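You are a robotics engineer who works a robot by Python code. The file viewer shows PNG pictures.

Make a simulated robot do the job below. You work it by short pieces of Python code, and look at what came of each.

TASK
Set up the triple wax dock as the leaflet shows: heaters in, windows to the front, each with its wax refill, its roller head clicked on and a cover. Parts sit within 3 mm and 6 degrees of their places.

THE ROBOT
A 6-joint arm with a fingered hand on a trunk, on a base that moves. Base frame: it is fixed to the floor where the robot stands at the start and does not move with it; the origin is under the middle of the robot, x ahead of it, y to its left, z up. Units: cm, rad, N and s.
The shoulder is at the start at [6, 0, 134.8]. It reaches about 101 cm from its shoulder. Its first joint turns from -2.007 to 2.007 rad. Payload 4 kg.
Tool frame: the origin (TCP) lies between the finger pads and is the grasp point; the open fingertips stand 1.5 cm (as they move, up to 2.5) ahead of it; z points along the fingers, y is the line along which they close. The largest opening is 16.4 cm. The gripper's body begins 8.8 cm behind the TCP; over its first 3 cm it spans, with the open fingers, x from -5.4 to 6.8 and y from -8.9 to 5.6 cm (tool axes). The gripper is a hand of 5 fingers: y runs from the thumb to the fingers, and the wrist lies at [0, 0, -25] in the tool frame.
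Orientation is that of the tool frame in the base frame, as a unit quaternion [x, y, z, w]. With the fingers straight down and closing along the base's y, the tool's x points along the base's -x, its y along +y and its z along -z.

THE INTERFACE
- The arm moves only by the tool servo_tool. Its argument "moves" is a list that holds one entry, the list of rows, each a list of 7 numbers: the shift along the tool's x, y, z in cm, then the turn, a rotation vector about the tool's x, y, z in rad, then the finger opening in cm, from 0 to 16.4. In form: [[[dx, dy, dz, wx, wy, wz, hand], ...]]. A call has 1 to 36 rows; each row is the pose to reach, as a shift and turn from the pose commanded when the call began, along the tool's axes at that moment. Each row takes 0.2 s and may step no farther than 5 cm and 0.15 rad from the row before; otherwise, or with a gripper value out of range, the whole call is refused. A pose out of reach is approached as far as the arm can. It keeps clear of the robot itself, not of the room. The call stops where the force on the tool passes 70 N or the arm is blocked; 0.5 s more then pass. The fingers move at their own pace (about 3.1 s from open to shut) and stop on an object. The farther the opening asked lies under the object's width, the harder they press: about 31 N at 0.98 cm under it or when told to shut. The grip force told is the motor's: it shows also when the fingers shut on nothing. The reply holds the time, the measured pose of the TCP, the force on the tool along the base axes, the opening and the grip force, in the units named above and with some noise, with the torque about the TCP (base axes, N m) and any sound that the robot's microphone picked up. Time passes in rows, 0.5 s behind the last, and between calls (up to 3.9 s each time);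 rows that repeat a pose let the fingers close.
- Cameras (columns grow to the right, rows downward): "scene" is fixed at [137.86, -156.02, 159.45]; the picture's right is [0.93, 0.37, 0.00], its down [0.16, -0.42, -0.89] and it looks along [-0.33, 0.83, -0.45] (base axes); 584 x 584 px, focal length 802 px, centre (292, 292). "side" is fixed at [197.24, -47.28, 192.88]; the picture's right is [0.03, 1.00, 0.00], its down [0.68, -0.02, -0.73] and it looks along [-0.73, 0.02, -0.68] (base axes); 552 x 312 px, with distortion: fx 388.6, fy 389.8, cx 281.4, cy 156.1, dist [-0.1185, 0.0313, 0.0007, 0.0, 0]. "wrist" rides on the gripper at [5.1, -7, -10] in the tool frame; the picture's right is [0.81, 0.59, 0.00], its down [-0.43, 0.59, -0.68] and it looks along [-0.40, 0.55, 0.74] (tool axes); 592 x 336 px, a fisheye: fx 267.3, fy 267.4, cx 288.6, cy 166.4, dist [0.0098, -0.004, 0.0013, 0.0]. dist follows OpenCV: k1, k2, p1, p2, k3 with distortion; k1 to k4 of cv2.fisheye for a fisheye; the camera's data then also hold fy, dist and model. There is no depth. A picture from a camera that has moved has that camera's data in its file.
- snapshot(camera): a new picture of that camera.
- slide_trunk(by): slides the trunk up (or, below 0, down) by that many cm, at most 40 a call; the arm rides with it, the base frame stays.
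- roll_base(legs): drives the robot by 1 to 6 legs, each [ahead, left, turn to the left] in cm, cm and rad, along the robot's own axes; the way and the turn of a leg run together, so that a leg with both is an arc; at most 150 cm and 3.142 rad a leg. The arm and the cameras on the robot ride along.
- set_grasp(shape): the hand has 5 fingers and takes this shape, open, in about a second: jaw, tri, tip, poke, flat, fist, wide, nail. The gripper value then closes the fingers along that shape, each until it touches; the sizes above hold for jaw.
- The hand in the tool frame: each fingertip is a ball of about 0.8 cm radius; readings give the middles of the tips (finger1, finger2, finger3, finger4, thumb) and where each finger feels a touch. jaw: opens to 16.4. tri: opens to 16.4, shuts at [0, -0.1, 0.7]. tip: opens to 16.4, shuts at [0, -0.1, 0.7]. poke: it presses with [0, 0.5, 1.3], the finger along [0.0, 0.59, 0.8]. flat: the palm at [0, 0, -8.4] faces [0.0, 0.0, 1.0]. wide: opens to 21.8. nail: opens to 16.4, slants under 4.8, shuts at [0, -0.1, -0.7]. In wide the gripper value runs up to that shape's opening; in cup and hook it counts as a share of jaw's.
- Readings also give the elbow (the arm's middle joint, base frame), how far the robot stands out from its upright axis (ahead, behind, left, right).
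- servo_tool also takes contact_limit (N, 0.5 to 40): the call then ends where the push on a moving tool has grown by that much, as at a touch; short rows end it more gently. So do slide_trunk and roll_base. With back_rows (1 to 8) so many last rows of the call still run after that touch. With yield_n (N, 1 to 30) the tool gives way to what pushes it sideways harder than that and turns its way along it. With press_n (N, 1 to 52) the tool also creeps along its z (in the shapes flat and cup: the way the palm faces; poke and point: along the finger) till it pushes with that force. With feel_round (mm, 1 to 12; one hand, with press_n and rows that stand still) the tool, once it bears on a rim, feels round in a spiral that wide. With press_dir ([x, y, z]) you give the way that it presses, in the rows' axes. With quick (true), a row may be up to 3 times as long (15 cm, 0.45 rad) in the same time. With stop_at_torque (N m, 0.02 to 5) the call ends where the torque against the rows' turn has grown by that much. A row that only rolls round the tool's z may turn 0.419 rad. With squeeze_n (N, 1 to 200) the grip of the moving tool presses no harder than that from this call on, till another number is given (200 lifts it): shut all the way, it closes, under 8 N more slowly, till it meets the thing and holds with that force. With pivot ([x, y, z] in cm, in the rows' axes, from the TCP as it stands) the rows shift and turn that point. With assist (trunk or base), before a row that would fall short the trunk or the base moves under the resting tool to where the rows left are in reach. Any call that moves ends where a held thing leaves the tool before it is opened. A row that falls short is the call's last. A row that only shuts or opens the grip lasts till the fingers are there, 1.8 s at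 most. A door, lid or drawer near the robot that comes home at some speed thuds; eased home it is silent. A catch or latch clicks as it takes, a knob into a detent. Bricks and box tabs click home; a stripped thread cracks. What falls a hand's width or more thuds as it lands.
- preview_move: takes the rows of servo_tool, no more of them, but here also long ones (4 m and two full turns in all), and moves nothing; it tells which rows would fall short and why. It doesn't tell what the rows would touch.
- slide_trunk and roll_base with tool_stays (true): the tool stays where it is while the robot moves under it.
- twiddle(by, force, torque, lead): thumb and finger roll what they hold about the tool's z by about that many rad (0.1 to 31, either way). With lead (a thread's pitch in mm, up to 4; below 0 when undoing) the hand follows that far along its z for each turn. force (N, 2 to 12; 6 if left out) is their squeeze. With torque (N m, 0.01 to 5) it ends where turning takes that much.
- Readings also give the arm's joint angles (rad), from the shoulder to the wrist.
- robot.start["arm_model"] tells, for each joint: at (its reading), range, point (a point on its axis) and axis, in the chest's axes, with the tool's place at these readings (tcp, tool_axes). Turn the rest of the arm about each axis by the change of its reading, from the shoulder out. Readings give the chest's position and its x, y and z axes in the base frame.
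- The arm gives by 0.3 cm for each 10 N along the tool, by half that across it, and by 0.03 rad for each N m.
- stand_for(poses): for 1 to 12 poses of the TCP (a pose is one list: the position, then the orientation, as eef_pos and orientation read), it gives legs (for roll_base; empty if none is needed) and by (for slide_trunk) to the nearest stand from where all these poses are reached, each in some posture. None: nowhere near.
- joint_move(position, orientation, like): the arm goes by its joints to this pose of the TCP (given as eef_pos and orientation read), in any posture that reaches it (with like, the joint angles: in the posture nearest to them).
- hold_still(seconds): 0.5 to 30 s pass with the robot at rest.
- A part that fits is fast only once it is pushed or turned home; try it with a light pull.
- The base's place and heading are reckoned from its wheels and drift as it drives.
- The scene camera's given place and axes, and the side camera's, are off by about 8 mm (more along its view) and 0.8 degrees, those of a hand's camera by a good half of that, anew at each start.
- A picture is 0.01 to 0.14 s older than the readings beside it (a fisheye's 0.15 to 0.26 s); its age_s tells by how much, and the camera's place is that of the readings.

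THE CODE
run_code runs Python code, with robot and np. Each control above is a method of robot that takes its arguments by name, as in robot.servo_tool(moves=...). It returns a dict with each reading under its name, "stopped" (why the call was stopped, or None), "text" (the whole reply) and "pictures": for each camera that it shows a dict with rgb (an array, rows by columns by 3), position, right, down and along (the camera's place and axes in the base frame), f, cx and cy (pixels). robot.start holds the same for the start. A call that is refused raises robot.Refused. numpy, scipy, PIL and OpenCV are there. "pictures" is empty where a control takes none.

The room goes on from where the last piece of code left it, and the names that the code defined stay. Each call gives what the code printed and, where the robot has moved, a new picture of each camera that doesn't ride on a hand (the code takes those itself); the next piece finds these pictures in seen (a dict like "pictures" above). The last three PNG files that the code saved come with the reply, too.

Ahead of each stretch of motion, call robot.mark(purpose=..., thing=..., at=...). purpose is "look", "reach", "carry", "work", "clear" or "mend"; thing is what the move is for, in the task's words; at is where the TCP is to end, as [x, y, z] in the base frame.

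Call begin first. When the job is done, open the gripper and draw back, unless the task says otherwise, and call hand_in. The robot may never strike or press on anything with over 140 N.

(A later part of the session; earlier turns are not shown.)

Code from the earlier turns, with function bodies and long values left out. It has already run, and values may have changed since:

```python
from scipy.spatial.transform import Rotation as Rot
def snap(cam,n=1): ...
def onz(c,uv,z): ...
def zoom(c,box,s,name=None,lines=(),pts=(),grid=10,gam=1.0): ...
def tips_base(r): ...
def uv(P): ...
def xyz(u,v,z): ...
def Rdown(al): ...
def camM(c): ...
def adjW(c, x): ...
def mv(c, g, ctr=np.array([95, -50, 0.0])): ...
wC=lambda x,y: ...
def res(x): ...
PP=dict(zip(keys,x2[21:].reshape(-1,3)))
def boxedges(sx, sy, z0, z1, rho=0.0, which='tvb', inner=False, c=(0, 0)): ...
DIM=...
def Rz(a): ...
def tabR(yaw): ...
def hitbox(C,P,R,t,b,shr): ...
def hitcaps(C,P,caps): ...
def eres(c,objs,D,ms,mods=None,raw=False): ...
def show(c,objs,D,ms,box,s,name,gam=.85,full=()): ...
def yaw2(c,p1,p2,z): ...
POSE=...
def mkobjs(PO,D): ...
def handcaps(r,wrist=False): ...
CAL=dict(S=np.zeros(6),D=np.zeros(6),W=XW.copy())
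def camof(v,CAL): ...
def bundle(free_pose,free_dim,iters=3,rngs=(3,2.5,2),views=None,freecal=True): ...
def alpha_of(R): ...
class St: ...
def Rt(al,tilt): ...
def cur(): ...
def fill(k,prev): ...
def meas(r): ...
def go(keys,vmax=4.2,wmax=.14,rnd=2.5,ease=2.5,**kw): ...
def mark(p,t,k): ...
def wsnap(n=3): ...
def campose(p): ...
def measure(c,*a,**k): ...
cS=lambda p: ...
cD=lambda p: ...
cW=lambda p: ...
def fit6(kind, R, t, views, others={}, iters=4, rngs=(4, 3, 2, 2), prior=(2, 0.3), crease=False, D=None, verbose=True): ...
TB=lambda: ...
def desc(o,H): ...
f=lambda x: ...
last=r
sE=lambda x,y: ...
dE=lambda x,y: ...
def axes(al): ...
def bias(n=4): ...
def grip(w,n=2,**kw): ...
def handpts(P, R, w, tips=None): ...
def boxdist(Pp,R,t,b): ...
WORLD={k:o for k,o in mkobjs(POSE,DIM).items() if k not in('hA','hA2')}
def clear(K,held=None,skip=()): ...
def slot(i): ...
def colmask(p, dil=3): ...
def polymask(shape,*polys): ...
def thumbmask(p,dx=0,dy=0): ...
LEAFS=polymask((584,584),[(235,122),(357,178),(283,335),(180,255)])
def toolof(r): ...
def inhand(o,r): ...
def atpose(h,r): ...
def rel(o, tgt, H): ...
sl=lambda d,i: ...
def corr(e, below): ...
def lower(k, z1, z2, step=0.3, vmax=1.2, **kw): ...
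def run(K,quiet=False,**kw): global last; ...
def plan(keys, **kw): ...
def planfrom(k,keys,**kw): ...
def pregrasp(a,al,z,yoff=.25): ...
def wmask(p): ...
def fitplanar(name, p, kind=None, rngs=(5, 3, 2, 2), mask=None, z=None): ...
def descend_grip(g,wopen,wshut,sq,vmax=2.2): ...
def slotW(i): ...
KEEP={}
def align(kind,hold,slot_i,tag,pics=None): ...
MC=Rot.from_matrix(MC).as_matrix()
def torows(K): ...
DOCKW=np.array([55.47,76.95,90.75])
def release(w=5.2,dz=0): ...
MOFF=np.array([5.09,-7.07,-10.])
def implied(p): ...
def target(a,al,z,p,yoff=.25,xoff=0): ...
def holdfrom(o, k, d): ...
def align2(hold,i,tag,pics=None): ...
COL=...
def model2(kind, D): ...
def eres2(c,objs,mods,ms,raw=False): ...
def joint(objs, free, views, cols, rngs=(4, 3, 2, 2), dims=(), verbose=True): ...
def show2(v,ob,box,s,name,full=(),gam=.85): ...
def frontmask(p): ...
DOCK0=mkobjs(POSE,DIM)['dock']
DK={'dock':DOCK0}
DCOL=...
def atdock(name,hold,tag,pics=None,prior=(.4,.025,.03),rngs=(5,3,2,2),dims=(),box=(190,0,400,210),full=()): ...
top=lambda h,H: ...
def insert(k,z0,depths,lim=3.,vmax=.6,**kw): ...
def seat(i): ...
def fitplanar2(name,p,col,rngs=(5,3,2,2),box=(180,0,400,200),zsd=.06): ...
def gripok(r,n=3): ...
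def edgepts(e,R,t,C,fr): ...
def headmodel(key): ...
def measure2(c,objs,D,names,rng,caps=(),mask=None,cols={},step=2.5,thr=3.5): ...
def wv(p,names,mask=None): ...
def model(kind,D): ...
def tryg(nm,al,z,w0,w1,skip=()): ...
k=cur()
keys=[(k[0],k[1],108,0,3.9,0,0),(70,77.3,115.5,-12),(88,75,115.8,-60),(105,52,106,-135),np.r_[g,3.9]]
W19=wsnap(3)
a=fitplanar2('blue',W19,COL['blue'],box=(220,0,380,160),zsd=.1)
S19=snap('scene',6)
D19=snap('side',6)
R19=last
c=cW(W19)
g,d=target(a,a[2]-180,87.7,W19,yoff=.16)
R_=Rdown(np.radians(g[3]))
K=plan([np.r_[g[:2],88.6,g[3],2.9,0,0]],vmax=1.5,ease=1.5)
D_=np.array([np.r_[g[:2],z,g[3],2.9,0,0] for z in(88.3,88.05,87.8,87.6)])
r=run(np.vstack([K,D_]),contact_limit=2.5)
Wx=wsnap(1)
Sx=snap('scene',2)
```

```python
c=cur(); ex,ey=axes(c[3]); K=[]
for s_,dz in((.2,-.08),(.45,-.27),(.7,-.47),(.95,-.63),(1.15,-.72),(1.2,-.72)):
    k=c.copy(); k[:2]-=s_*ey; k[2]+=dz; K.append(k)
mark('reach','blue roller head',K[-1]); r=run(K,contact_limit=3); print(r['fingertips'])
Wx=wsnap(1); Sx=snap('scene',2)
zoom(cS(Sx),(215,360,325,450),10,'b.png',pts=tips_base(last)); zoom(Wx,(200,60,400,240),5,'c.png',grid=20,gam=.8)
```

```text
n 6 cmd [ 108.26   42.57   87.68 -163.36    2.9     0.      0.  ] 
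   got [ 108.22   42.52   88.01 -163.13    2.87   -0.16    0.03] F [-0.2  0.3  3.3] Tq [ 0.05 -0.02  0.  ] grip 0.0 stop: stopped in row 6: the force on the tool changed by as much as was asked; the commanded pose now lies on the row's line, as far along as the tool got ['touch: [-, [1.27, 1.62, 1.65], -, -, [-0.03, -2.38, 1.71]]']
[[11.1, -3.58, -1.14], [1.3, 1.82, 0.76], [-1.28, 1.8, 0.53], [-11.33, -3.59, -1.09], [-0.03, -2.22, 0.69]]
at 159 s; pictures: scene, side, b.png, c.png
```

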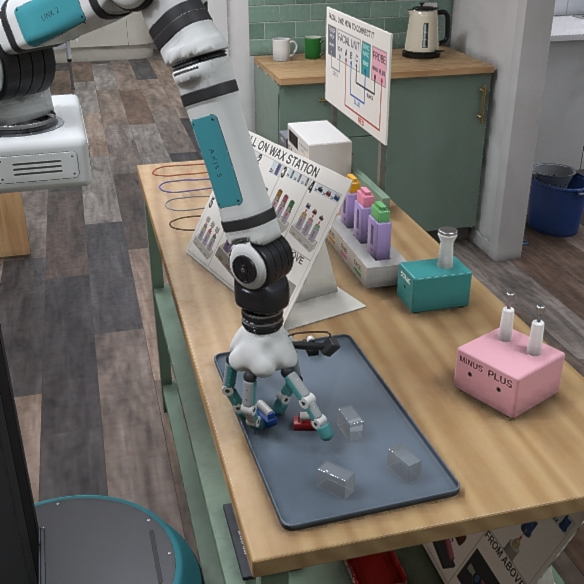

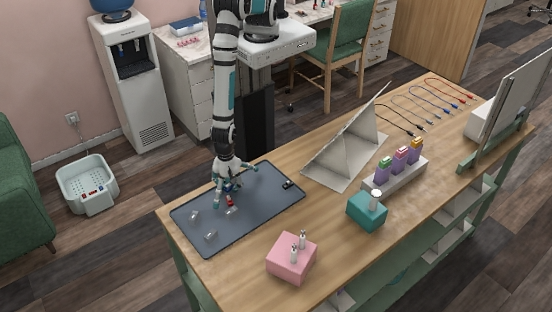

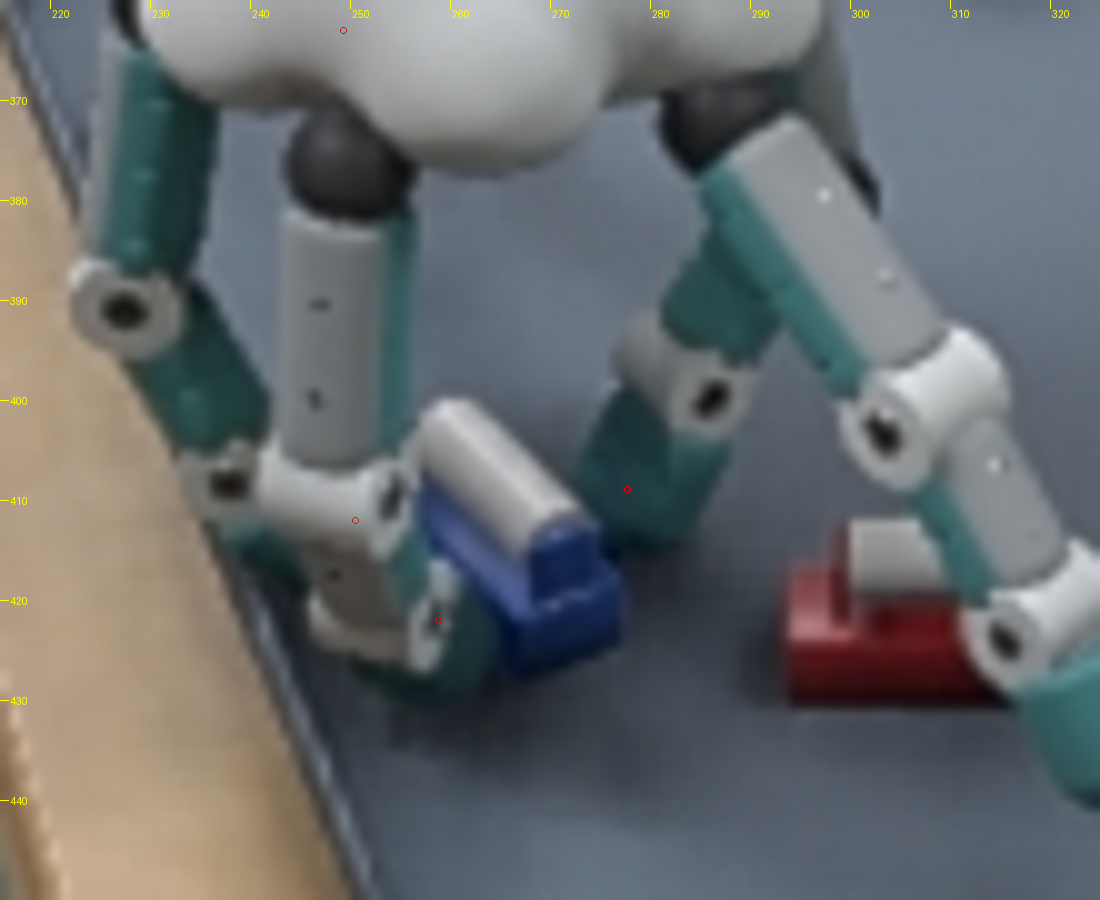

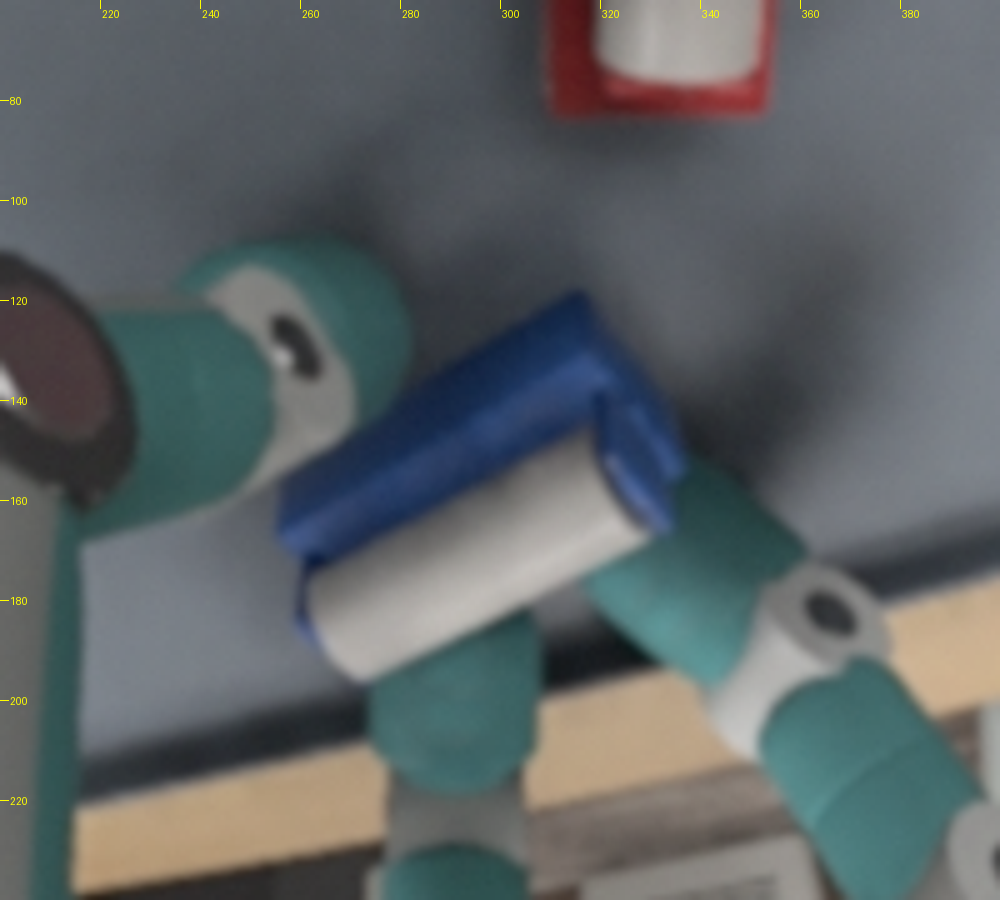

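```python
k=cur(); k[2]+=.13; k[4]=1.2; r=run([k,k],squeeze_n=6); print(r['fingertips'])
W20=wsnap(2); Sx=snap('scene',2); R20=last
zoom(cS(Sx),(215,360,325,450),10,'b.png',pts=tips_base(last)); 
o=WORLD['blue']; ex,ey=axes(k[3]); imp=implied(W20); m=meas(imp); o=(o[0],o[1],xyz(*(m[:2]-.16*ey),86.27))
v=dict(c=cW(W20),names=['blue'],mask=frontmask(W20)); ob=joint({'blue':o},{'blue':(.3,.03,.05)},[v],{'blue':COL['blue']},rngs=(6,4,3,2))
hold=inhand(ob['blue'],imp); print(hold[2],hold[1]); show2(v,ob,(220,80,380,220),7,'c.png',full=['blue'],gam=.7)
```

```text
n 2 cmd [ 108.26   42.57   87.81 -163.36    1.2     0.      0.  ] 
   got [ 108.21   42.51   87.99 -163.13    1.93   -0.16    0.03] F [-0.9  0.3  2.3] Tq [-0.02 -0.05 -0.01] grip 5.9 stop: None ['touch: [-, [0.97, 0.98, 0.86], [-1.01, 0.87, 0.87], -, [0.02, -1.3, 0.85]]']
[[11.07, -3.58, -0.96], [1.08, 1.44, 0.6], [-1.04, 1.36, 0.59], [-11.12, -3.63, -0.94], [-0.02, -1.76, 0.62]]
res [(52, 0.18)]
  blue bottom [107.82  42.81  86.32]   yaw 16.65 lean(u,v) [-0.12  0.81] sd [0.04 0.12 0.13] [1.6 1.6 1.3]
[-0.269 -0.559  1.637] [[ 1.     0.002  0.   ]
 [ 0.002 -1.    -0.013]
 [ 0.     0.013 -1.   ]]
at 160 s; pictures: scene, side, b.png, c.png
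```

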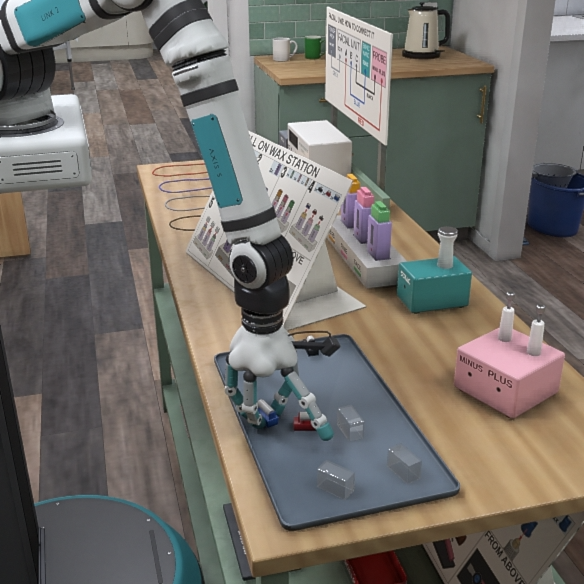

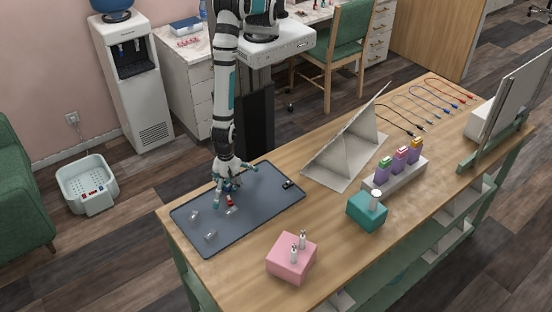

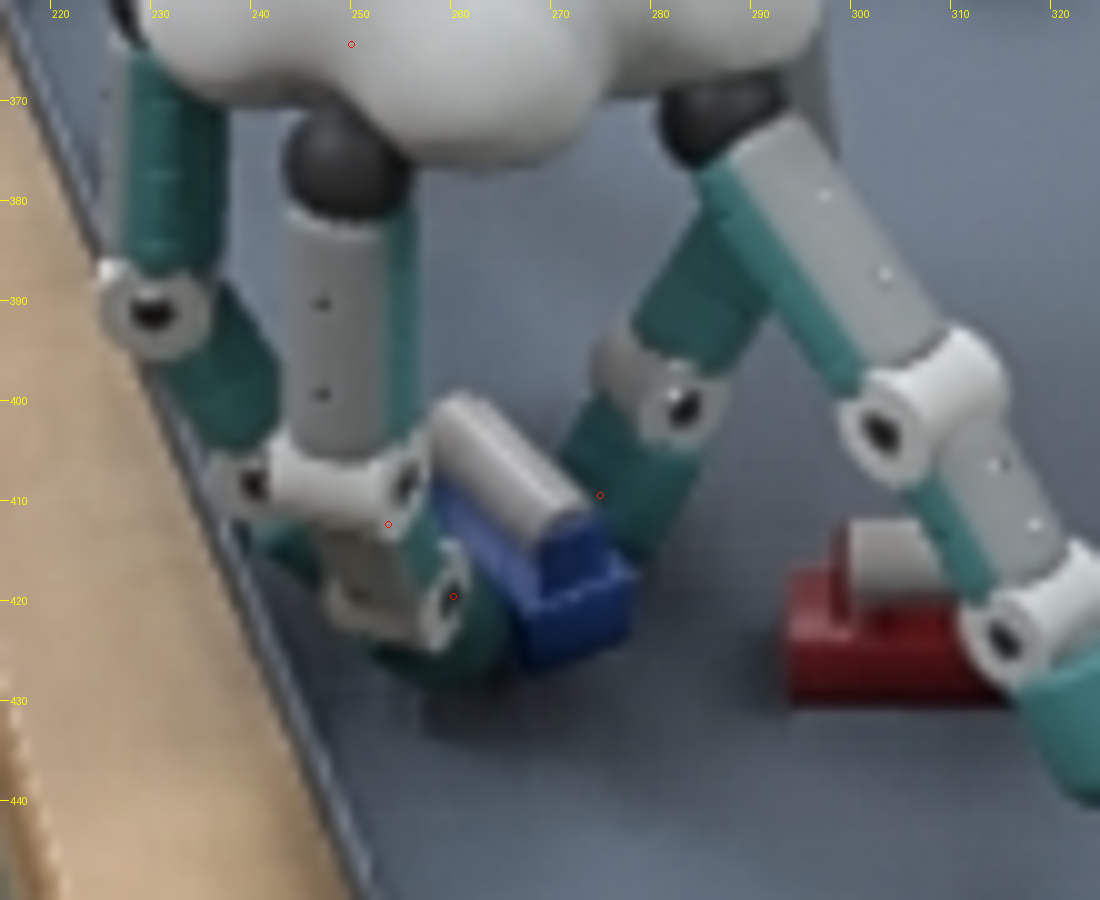

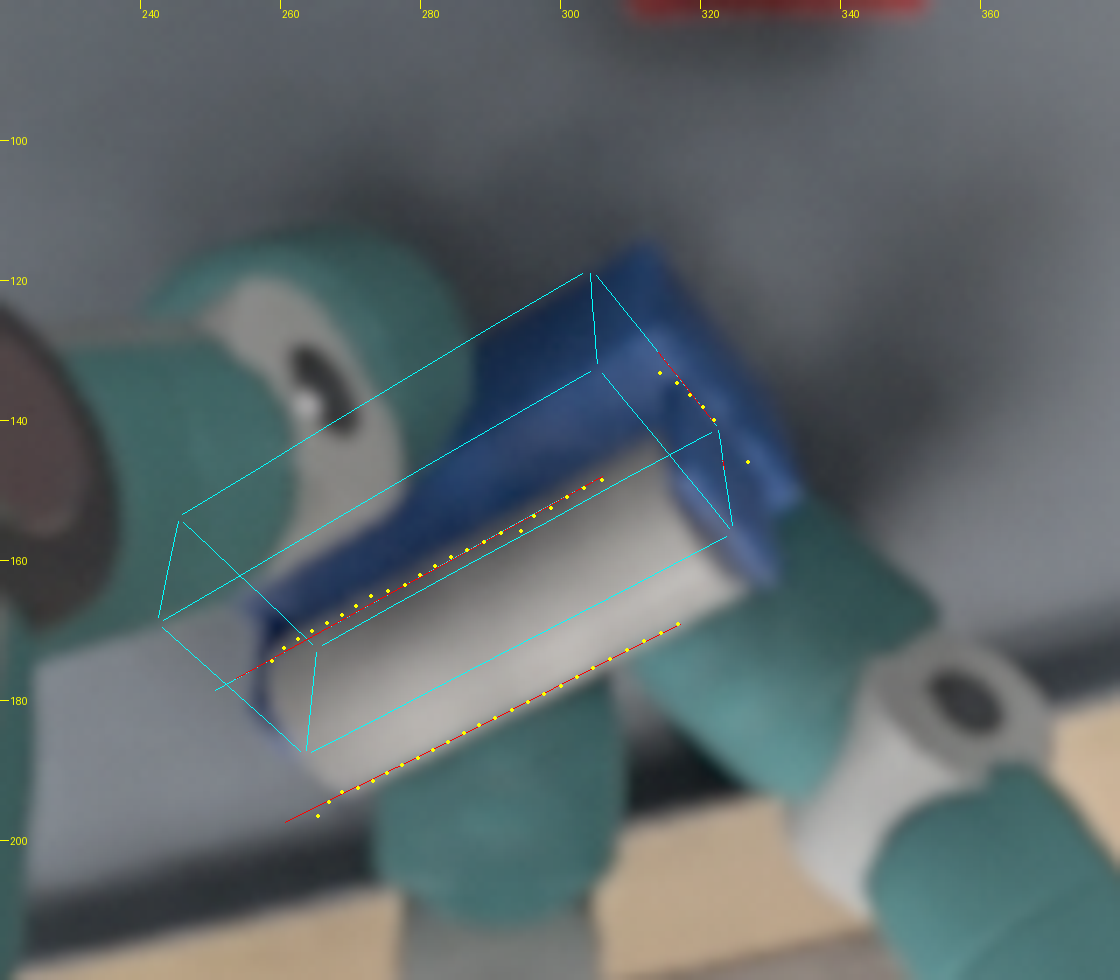

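```python
o=ob['blue']; o=(o[0],o[1],o[2]+o[1][:,0]*.6)
ob=joint({'blue':o},{'blue':(.3,.02,.05)},[v],{'blue':COL['blue']},rngs=(3,3,2)); hold=inhand(ob['blue'],imp); print(hold[2])
c=cur(); t=[46.65+hold[2][0],77.15,104.2,0,None,0,0]
K=plan([(c[0],c[1]+.3,95,c[3]),(104,54,108,-125),(88,74,115.8,-60),(76,77.2,115.6,-25),(t[0]+6,t[1],112,-2),t],vmax=4.2,rnd=4); K=np.vstack([K,K[-1]]); print(len(K))
clear(K,(4,1.8,-1,1.65),skip=('blue',))
mark('carry','blue roller head',(t[0],t[1],102.6)); r=run(K); WORLD.pop('blue'); print(r['fingertips'])
W21=wsnap(3); S21=snap('scene',6); D21=snap('side',6); R21=last
zoom(cS(S21),(320,130,400,215),12,'b.png'); zoom(W21,(220,50,380,220),7,'c.png',grid=10,gam=.8); zoom(cD(D21),(385,105,445,165),15,'a.png')
```

```text
res [(52, 0.2)]
  blue bottom [108.29  42.99  86.37]   yaw 16.50 lean(u,v) [0.08 0.85] sd [0.03 0.11 0.12] [1.1 1.1 1. ]
[ 0.23  -0.602  1.588]
30
clearance {('hand', 'red'): (2.1, [108.0, 43.0, 88.0]), ('part', 'red'): (2.3, [108.0, 43.0, 89.0]), ('hand', 'red+'): (2.1, [108.0, 43.0, 88.0]), ('part', 'red+'): (2.9, [108.0, 43.0, 90.0]), ('hand', 'r1+'): (1.0, [47.0, 77.0, 104.0]), ('part', 'r1+'): (1.1, [47.0, 77.0, 104.0]), ('hand', 'r1'): (1.6, [47.0, 77.0, 104.0]), ('part', 'r1'): (1.7, [47.0, 77.0, 104.0]), ('hand', 'r2+'): (2.1, [47.0, 77.0, 104.0]), ('hand', 'r2'): (2.3, [47.0, 77.0, 104.0])}
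n 30 cmd [ 46.88  77.15 104.2    0.     1.2    0.     0.  ] 
   got [ 46.77  76.89 104.4   -0.04   1.79   0.26   0.26] F [ 0.  -0.1  0.1] Tq [-0.01 -0.01 -0.01] grip 6.5 stop: None ['touch: [-, [1.06, 0.74, 0.69], [-0.95, 0.7, 0.63], -, [-0.01, -1.17, 0.68]]']
[[8.87, -2.93, 0.56], [0.93, 1.35, 0.8], [-0.97, 1.32, 0.6], [-8.91, -2.91, 0.49], [0.03, -1.65, 0.7]]
at 167 s; pictures: scene, side, b.png, c.png, a.png
```

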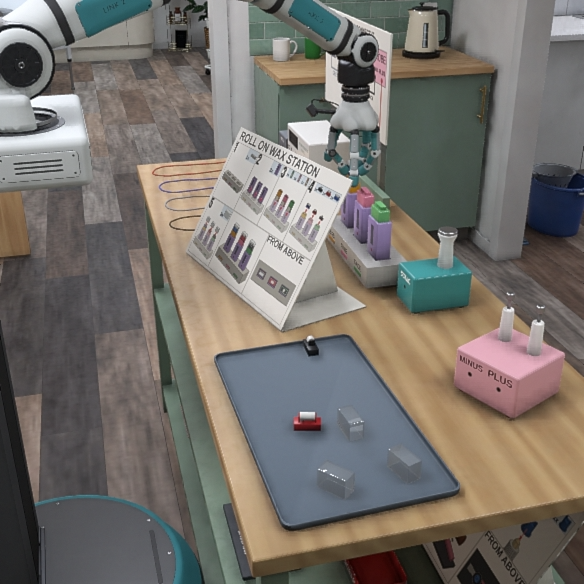

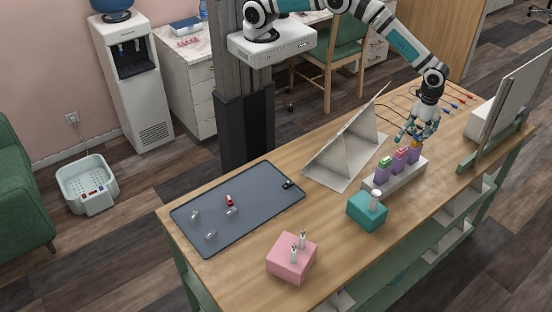

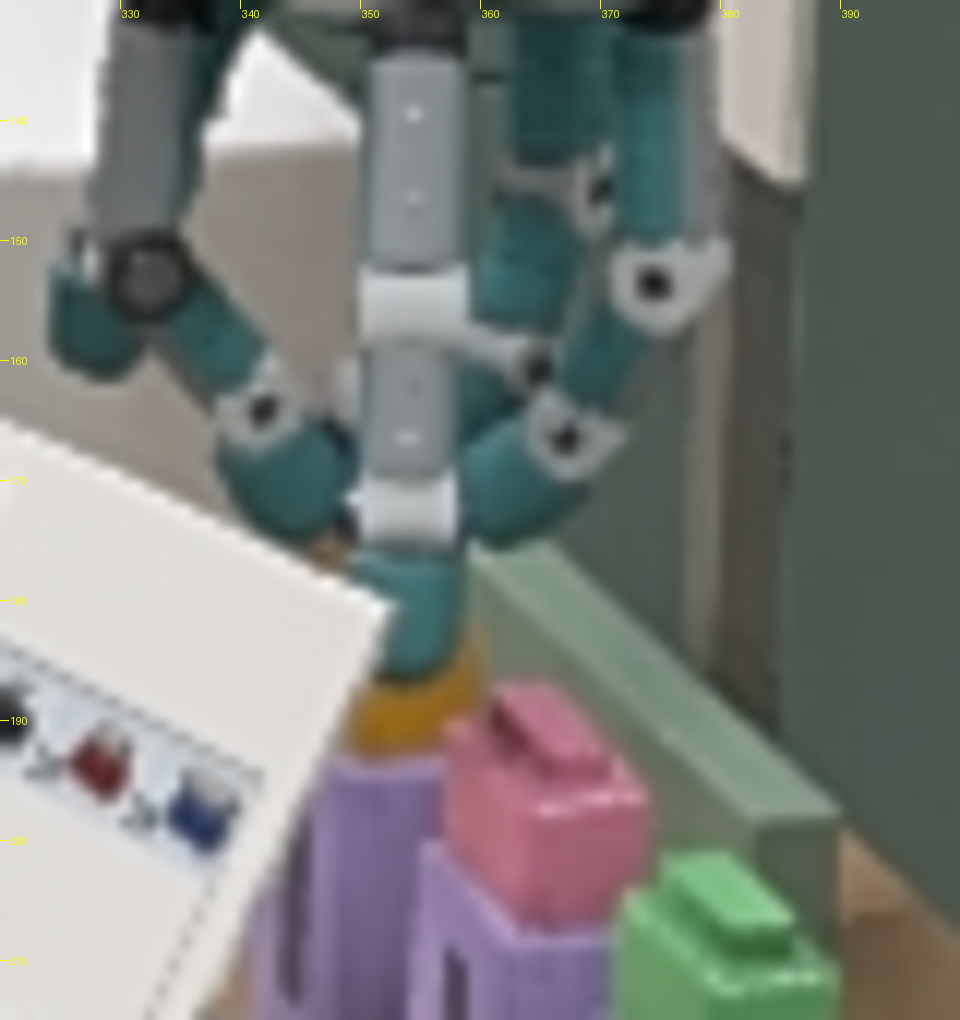

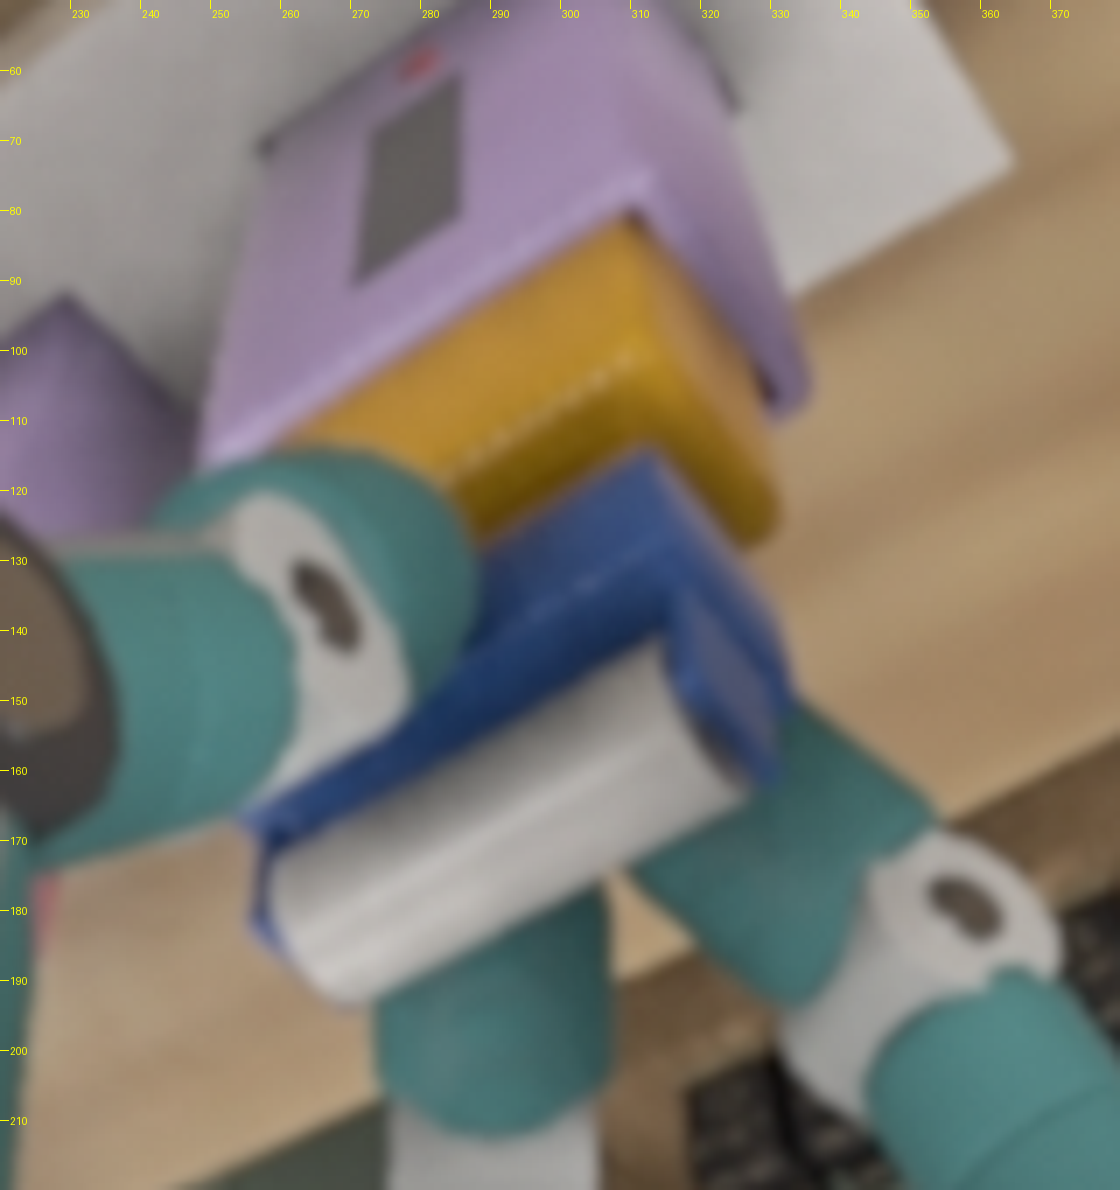

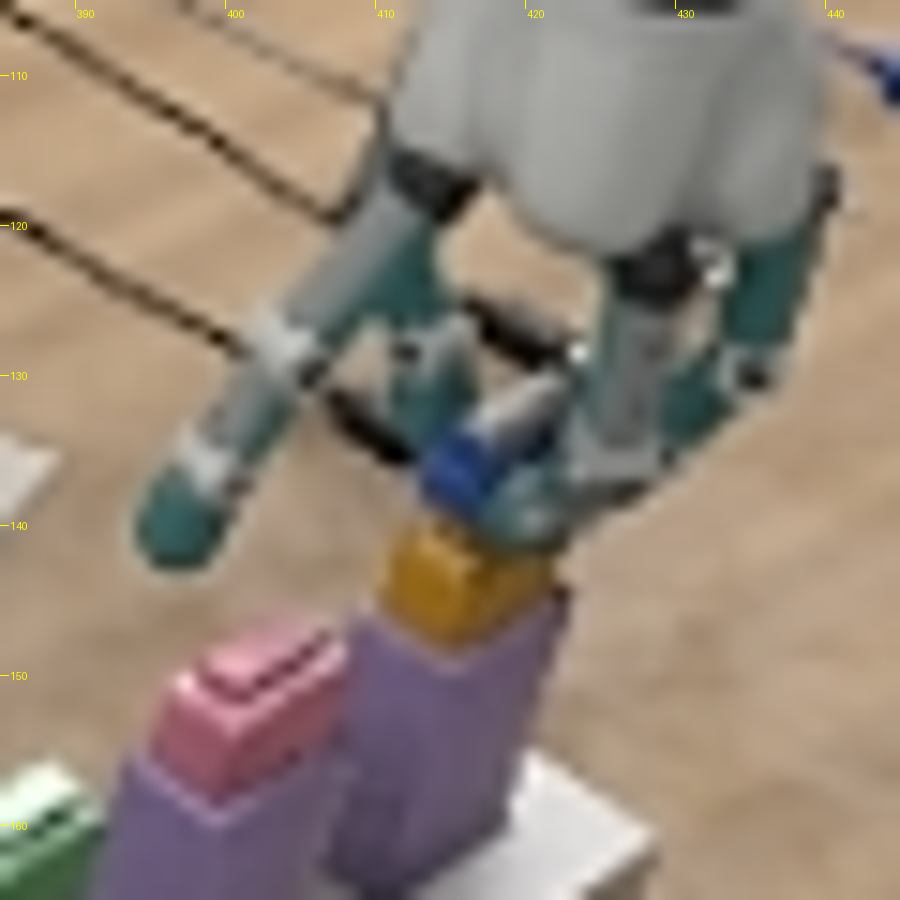

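```python
def camtool(c):   # tool pose that goes with a (fitted) calibrated wrist camera
    M=camM(c)@Rot.from_rotvec(CAL['W'][3:]).as_matrix().T; pos=c['position']-M@CAL['W'][:3]; Rc=M@MC.T
    return {'eef_pos':pos-Rc@MOFF,'orientation':Rot.from_matrix(Rc).as_quat(),'width':0}
def ycen(r):
    f=np.array(r['fingertips']); t=[x for x in r['touch']]; return ((f[1,1]+f[2,1])/2+f[4,1])/2, ((t[1][1]+t[2][1])/2+t[4][1])/2, (f[1,1]+f[2,1])/2-f[4,1]
def at_z(h,z): a=h[1][:,2]; return h[2]+a*(z-h[2][2])/a[2]
for tag in('h2','h3'):
    W,S,D,R,ow=KEEP[tag][:5]; h=inhand(ow,implied(W)); print(tag,at_z(h,.68).round(2),'bottom z',h[2][2].round(2),np.round(ycen(R),2))
for tag,nm in(('r1b','r1'),('r2','r2'),('r3','r3')):
    W,S,D,R,ob_,vs_=KEEP[tag]; h=inhand(ob_[nm],camtool(vs_[0]['cfit'])); print(tag,at_z(h,.6).round(2),'bottom z',h[2][2].round(2),np.round(ycen(R),2))
print('head',np.round(ycen(R21),2))
```

```text
h2 [-0.35 -0.39  0.68] bottom z 10.12 [-0.26 -0.28  4.31]
h3 [ 0.17 -0.41  0.68] bottom z 10.09 [-0.24 -0.22  4.35]
r1b [-0.01 -0.37  0.6 ] bottom z 12.14 [-0.18 -0.21  3.6 ]
r2 [-0.15 -0.37  0.6 ] bottom z 12.12 [-0.23 -0.23  3.58]
r3 [-0.16 -0.39  0.6 ] bottom z 12.13 [-0.25 -0.28  3.78]
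head [-0.16 -0.22  2.98]
at 167 s; pictures: none, as the robot has not moved
```

```python
DIM.update(bL=3.95,bW=1.72)
def fithand(kind,W,x0,zb,col,dims=(),box=(235,95,355,210),ysd=.03,zsd=.06,lean=.025,rngs=(5,3,2,2),name='c.png',yc=None):
    imp=implied(W); R,p=toolof(imp); yc=(np.mean(ycen(W['read'])[:2])-.16) if yc is None else yc
    # work in a frame in which the tool's axes lie along the table's, so that the priors act along x, y, z of the tool
    R0=Rdown(0).as_matrix(); c=cW(W); M=R0@R.T; c['position']=M@(c['position']-p)+p
    for k in('right','down','along'): c[k]=M@c[k]
    o=(kind,tabR(0),p+R0@np.array([x0,yc,zb])); v=dict(c=c,names=['o'],mask=frontmask(W))
    ob=joint({'o':o},{'o':(np.array([.4,ysd,zsd]),lean,.03)},[v],{'o':col},rngs=rngs,dims=dims); o=ob['o']
    h=(kind,R0.T@o[1],R0.T@(o[2]-p)); print('in hand',h[2].round(2),'prior y',round(yc,2)); show2(v,ob,box,1100/(box[2]-box[0]),name,full=['o'],gam=.75); return h
def dockfit(h,pics,tag,box=(200,0,400,210),hide=()):
    W,S,D,R=pics; cw=cW(W); sh=DOCK0[2]-xyz(*DOCKW); cw['position']=cw['position']+sh; o=atpose(h,implied(W)); ob=dict(DK); ob['held']=(o[0],o[1],o[2]+sh)
    Rs=dict(R,eef_pos=np.array(R['eef_pos'])+sh); names=[k for k in DK if DK[k][0]!='cover']
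    vs=[dict(c=cw,names=names,mask=frontmask(W)|colmask(W,2),sd=(.3,.003)),dict(c=cS(S),names=names,caps=handcaps(Rs),mask=LEAFS),dict(c=cD(D),names=names,caps=handcaps(Rs))]
    fr={k:(np.array([.05,.05,.04]),.003,.01) for k in names if k!='dock'}; fr['dock']=(.03,.001,.002)
    ob=joint(ob,fr,vs,DCOL,rngs=(5,3,2),verbose=False); tool=camtool(vs[0]['cfit']); ob['held']=atpose(h,tool)
    ob=joint(ob,fr,vs[1:]+[dict(vs[0],c=vs[0]['cfit'],sd=(.1,.002))],DCOL,rngs=(2,)) if 0 else ob
    KEEP[tag]=(W,S,D,R,ob,vs,h); show2(vs[0],ob,box,1200/(box[2]-box[0]),'a.png',full=['held']); show2(vs[2],ob,(365,105,445,195),11,'b.png',full=['held'])
    print('tool',meas(tool)[:4].round(2),'cmd',cur()[:4].round(2)); return ob
# the stacks as they stand, from the clear view
vs=[dict(c=cS(S19),names=list(DK),caps=handcaps(R19),mask=LEAFS|polymask((584,584),[(0,0),(335,0),(335,330),(0,330)])),dict(c=cD(D19),names=list(DK))]
fr={k:(np.array([.06,.06,.08]),.003,.01) for k in DK if k!='dock'}; fr['dock']=(.03,.001,.002)
DK=joint(DK,fr,vs,DCOL,rngs=(3,2,2))
h=fithand('blue',W21,.25,1.82,COL['blue'],dims=('bL','oR','oZ'))
ob=dockfit(h,(W21,S21,D21,R21),'k1'); NT=DIM['rH']+DIM['nH']; e=rel(ob['held'],top(ob['r1'],NT),0); print(e, desc(ob['r1'],NT))
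```

```text
res [(81, 0.13), (72, 0.11)]
  h1 bottom [46.8  76.55 87.74]   yaw 0.13 lean(u,v) [-0.05 -0.13] sd [0.04 0.03 0.05] [0.2 0.2 0.5]
  h2 bottom [55.73 76.51 87.76]   yaw -0.73 lean(u,v) [0.09 0.12] sd [0.05 0.03 0.03] [0.2 0.2 0.5]
  h3 bottom [64.68 76.47 87.73]   yaw 0.26 lean(u,v) [-0.17  0.19] sd [0.04 0.02 0.02] [0.2 0.1 0.4]
  r1 bottom [46.8  76.47 88.95]   yaw -0.44 lean(u,v) [-0.08 -0.08] sd [0.05 0.04 0.04] [0.2 0.2 0.5]
  r2 bottom [55.67 76.5  88.88]   yaw -0.76 lean(u,v) [-0.03  0.13] sd [0.05 0.03 0.04] [0.2 0.2 0.5]
  r3 bottom [64.66 76.46 88.87]   yaw 0.17 lean(u,v) [-0.19  0.17] sd [0.04 0.03 0.03] [0.2 0.2 0.5]
  dock bottom [55.7  76.55 90.73]   yaw 0.06 lean(u,v) [-0. -0.] sd [0.03 0.02 0.02] [0.1 0.1 0.1]
res [(73, 0.18)]
  o bottom [ 46.62  76.55 102.51]   yaw 0.99 lean(u,v) [-0.52 -0.46] sd [0.14 0.02 0.04] [1.1 1.2 0.8]
{'bL': (3.967, 0.28), 'oR': (0.573, 0.007), 'oZ': (2.083, 0.056)}
in hand [ 0.2  -0.38  1.86] prior y -0.35
tool [ 46.94  76.79 104.18  -0.23] cmd [ 46.88  77.15 104.2    0.  ]
[-0.106 -0.062  0.544  1.07  -0.413 -0.5  ] bottom [46.84 76.49 88.94] top [ 46.84  76.47 101.77] yaw -0.30 lean(u,v) [ 0.01 -0.05]
at 167 s; pictures: c.png, a.png, b.png
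```

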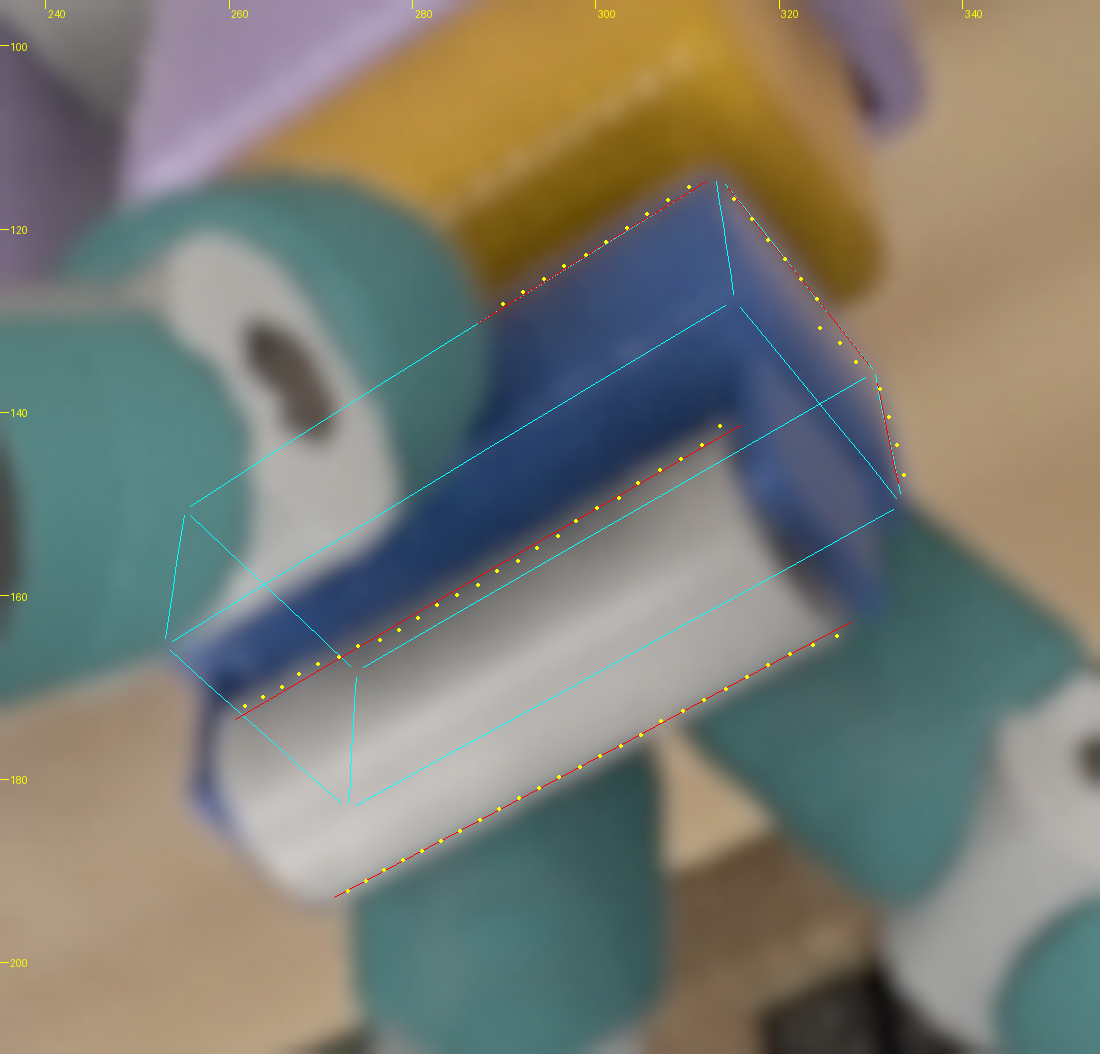

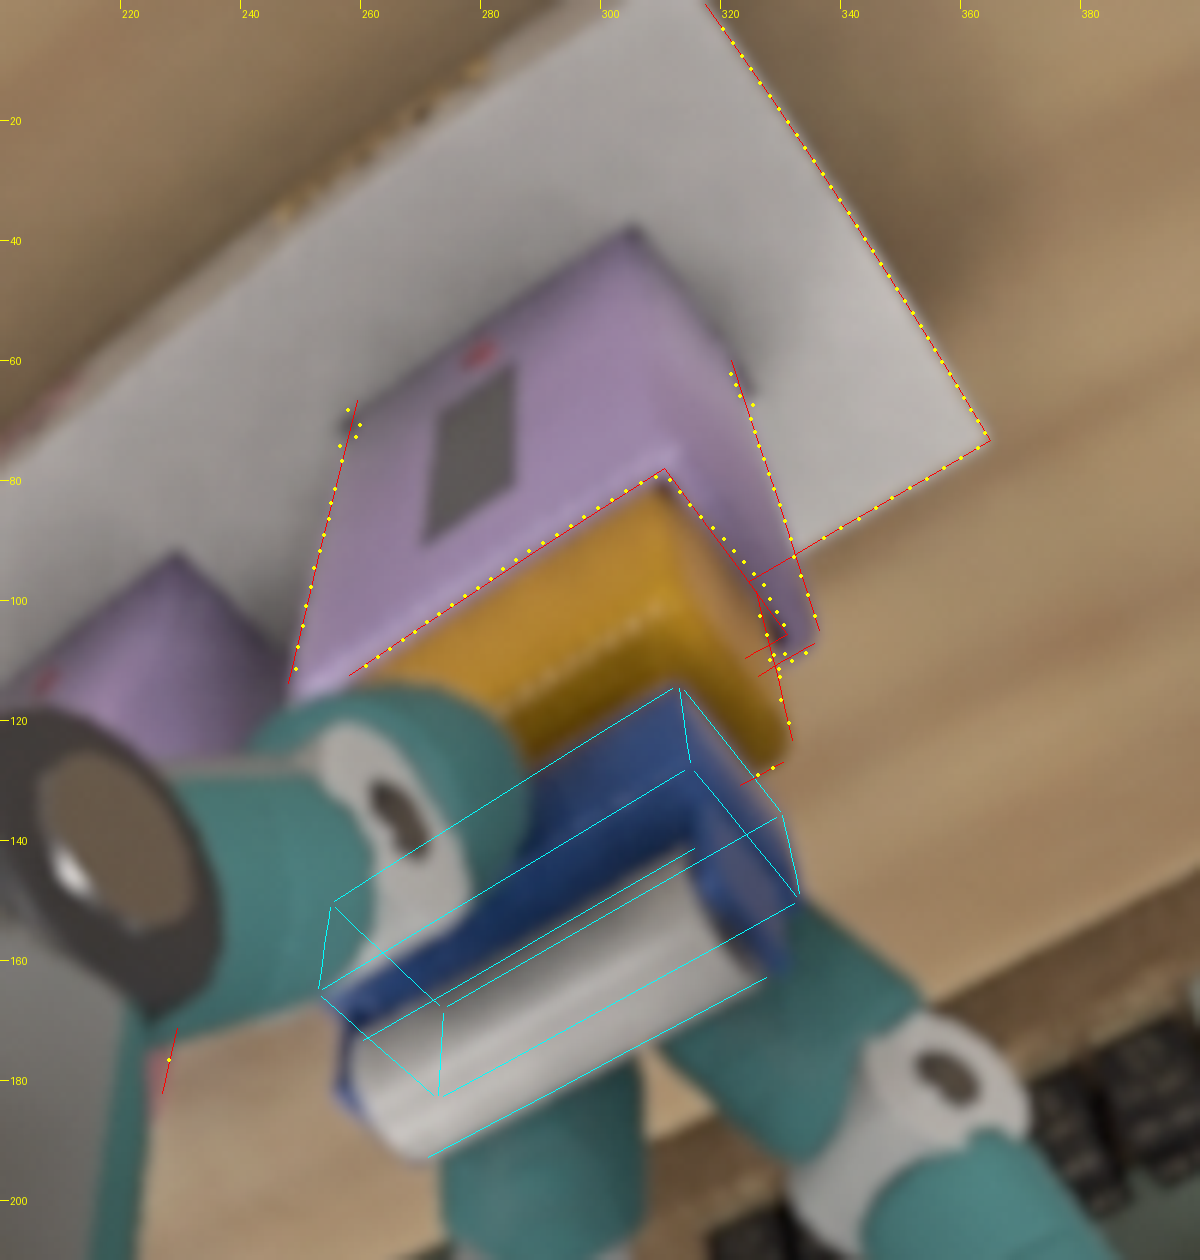

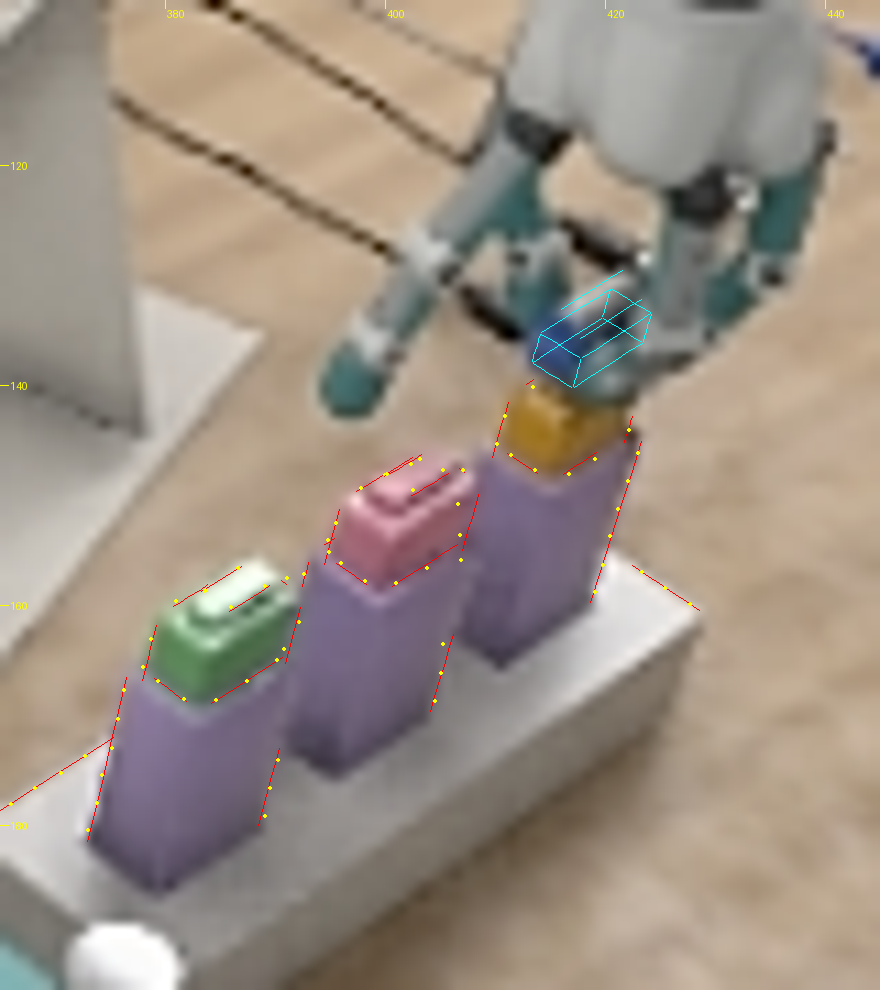

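```python
e1=np.array([-.1,-.06,.54,.8,-.2,-.2]); k=corr(e1,1.85); z0=cur()[2]-e1[2]; print(k,z0)
mark('work','blue roller head',(k[0],k[1],z0-.7))
r=insert(k,z0,[-.3,-.15,0,.15,.3,.45,.6,.75,.9,1.05],lim=3.5,vmax=.25); print(r['text'])
Wx=wsnap(2); zoom(Wx,(220,50,380,220),6,'c.png',grid=10,gam=.8); Dx=snap('side',4); zoom(cD(Dx),(385,105,445,165),12,'a.png')
```

```text
[ 46.986  77.216 104.2    -0.8     1.2    -0.2     0.2  ] 103.66
n 12 cmd [ 46.99  77.22 103.3   -0.8    1.2   -0.2    0.2 ] 
   got [ 46.98  77.05 103.4   -0.65   1.82  -0.36   0.21] F [0.4 0.2 1.5] Tq [0.01 0.04 0.02] grip 5.6 stop: stopped in row 9: the force on the tool changed by as much as was asked; the commanded pose now lies on the row's line, as far along as the tool got ['touch: [-, [0.98, 0.69, 0.73], [-1.01, 0.79, 0.6], -, [0.09, -1.17, 0.67]]']
depth 0.36
time: 169.2
eef_pos: [89.91, 7.74, 103.4]
orientation: [0.457, 0.89, -0.002, -0.003]
force: [0.4, -0.2, 1.5]
wrist_torque: [0.04, 0.02, 0.02]
width: 1.82
finger_force: 5.6
shape: tri
fingertips: [[8.87, -2.93, 0.56], [0.93, 1.35, 0.8], [-1.05, 1.38, 0.59], [-8.91, -2.91, 0.49], [0.03, -1.65, 0.7]]
touch: [-, [0.98, 0.69, 0.73], [-1.01, 0.79, 0.6], -, [0.09, -1.17, 0.67]]
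joint angles: [-0.311, 1.124, 0.0, 0.997, 0.009, 1.023, 0.335]
elbow: [69.19, -22.58, 146.55]
joints allow a turn about the tool's z of: [2.618, -3.316]
trunk travel left (down, up): [-87.6, 11.4]
robot x, y, heading: [45.53, -53.62, 0.651]
stands out: [78.5, 31.1, 31.8, 30.8]
chest position: [45.28, -53.35, 134.72]
chest axes: [[0.7952, 0.6063, -0.0022], [-0.6063, 0.7952, -0.0016], [0.0008, 0.0027, 1.0]]
stopped in row 9: the force on the tool changed by as much as was asked; the commanded pose now lies on the row's line, as far along as the tool got
at 169 s; pictures: scene, side, c.png, a.png
```

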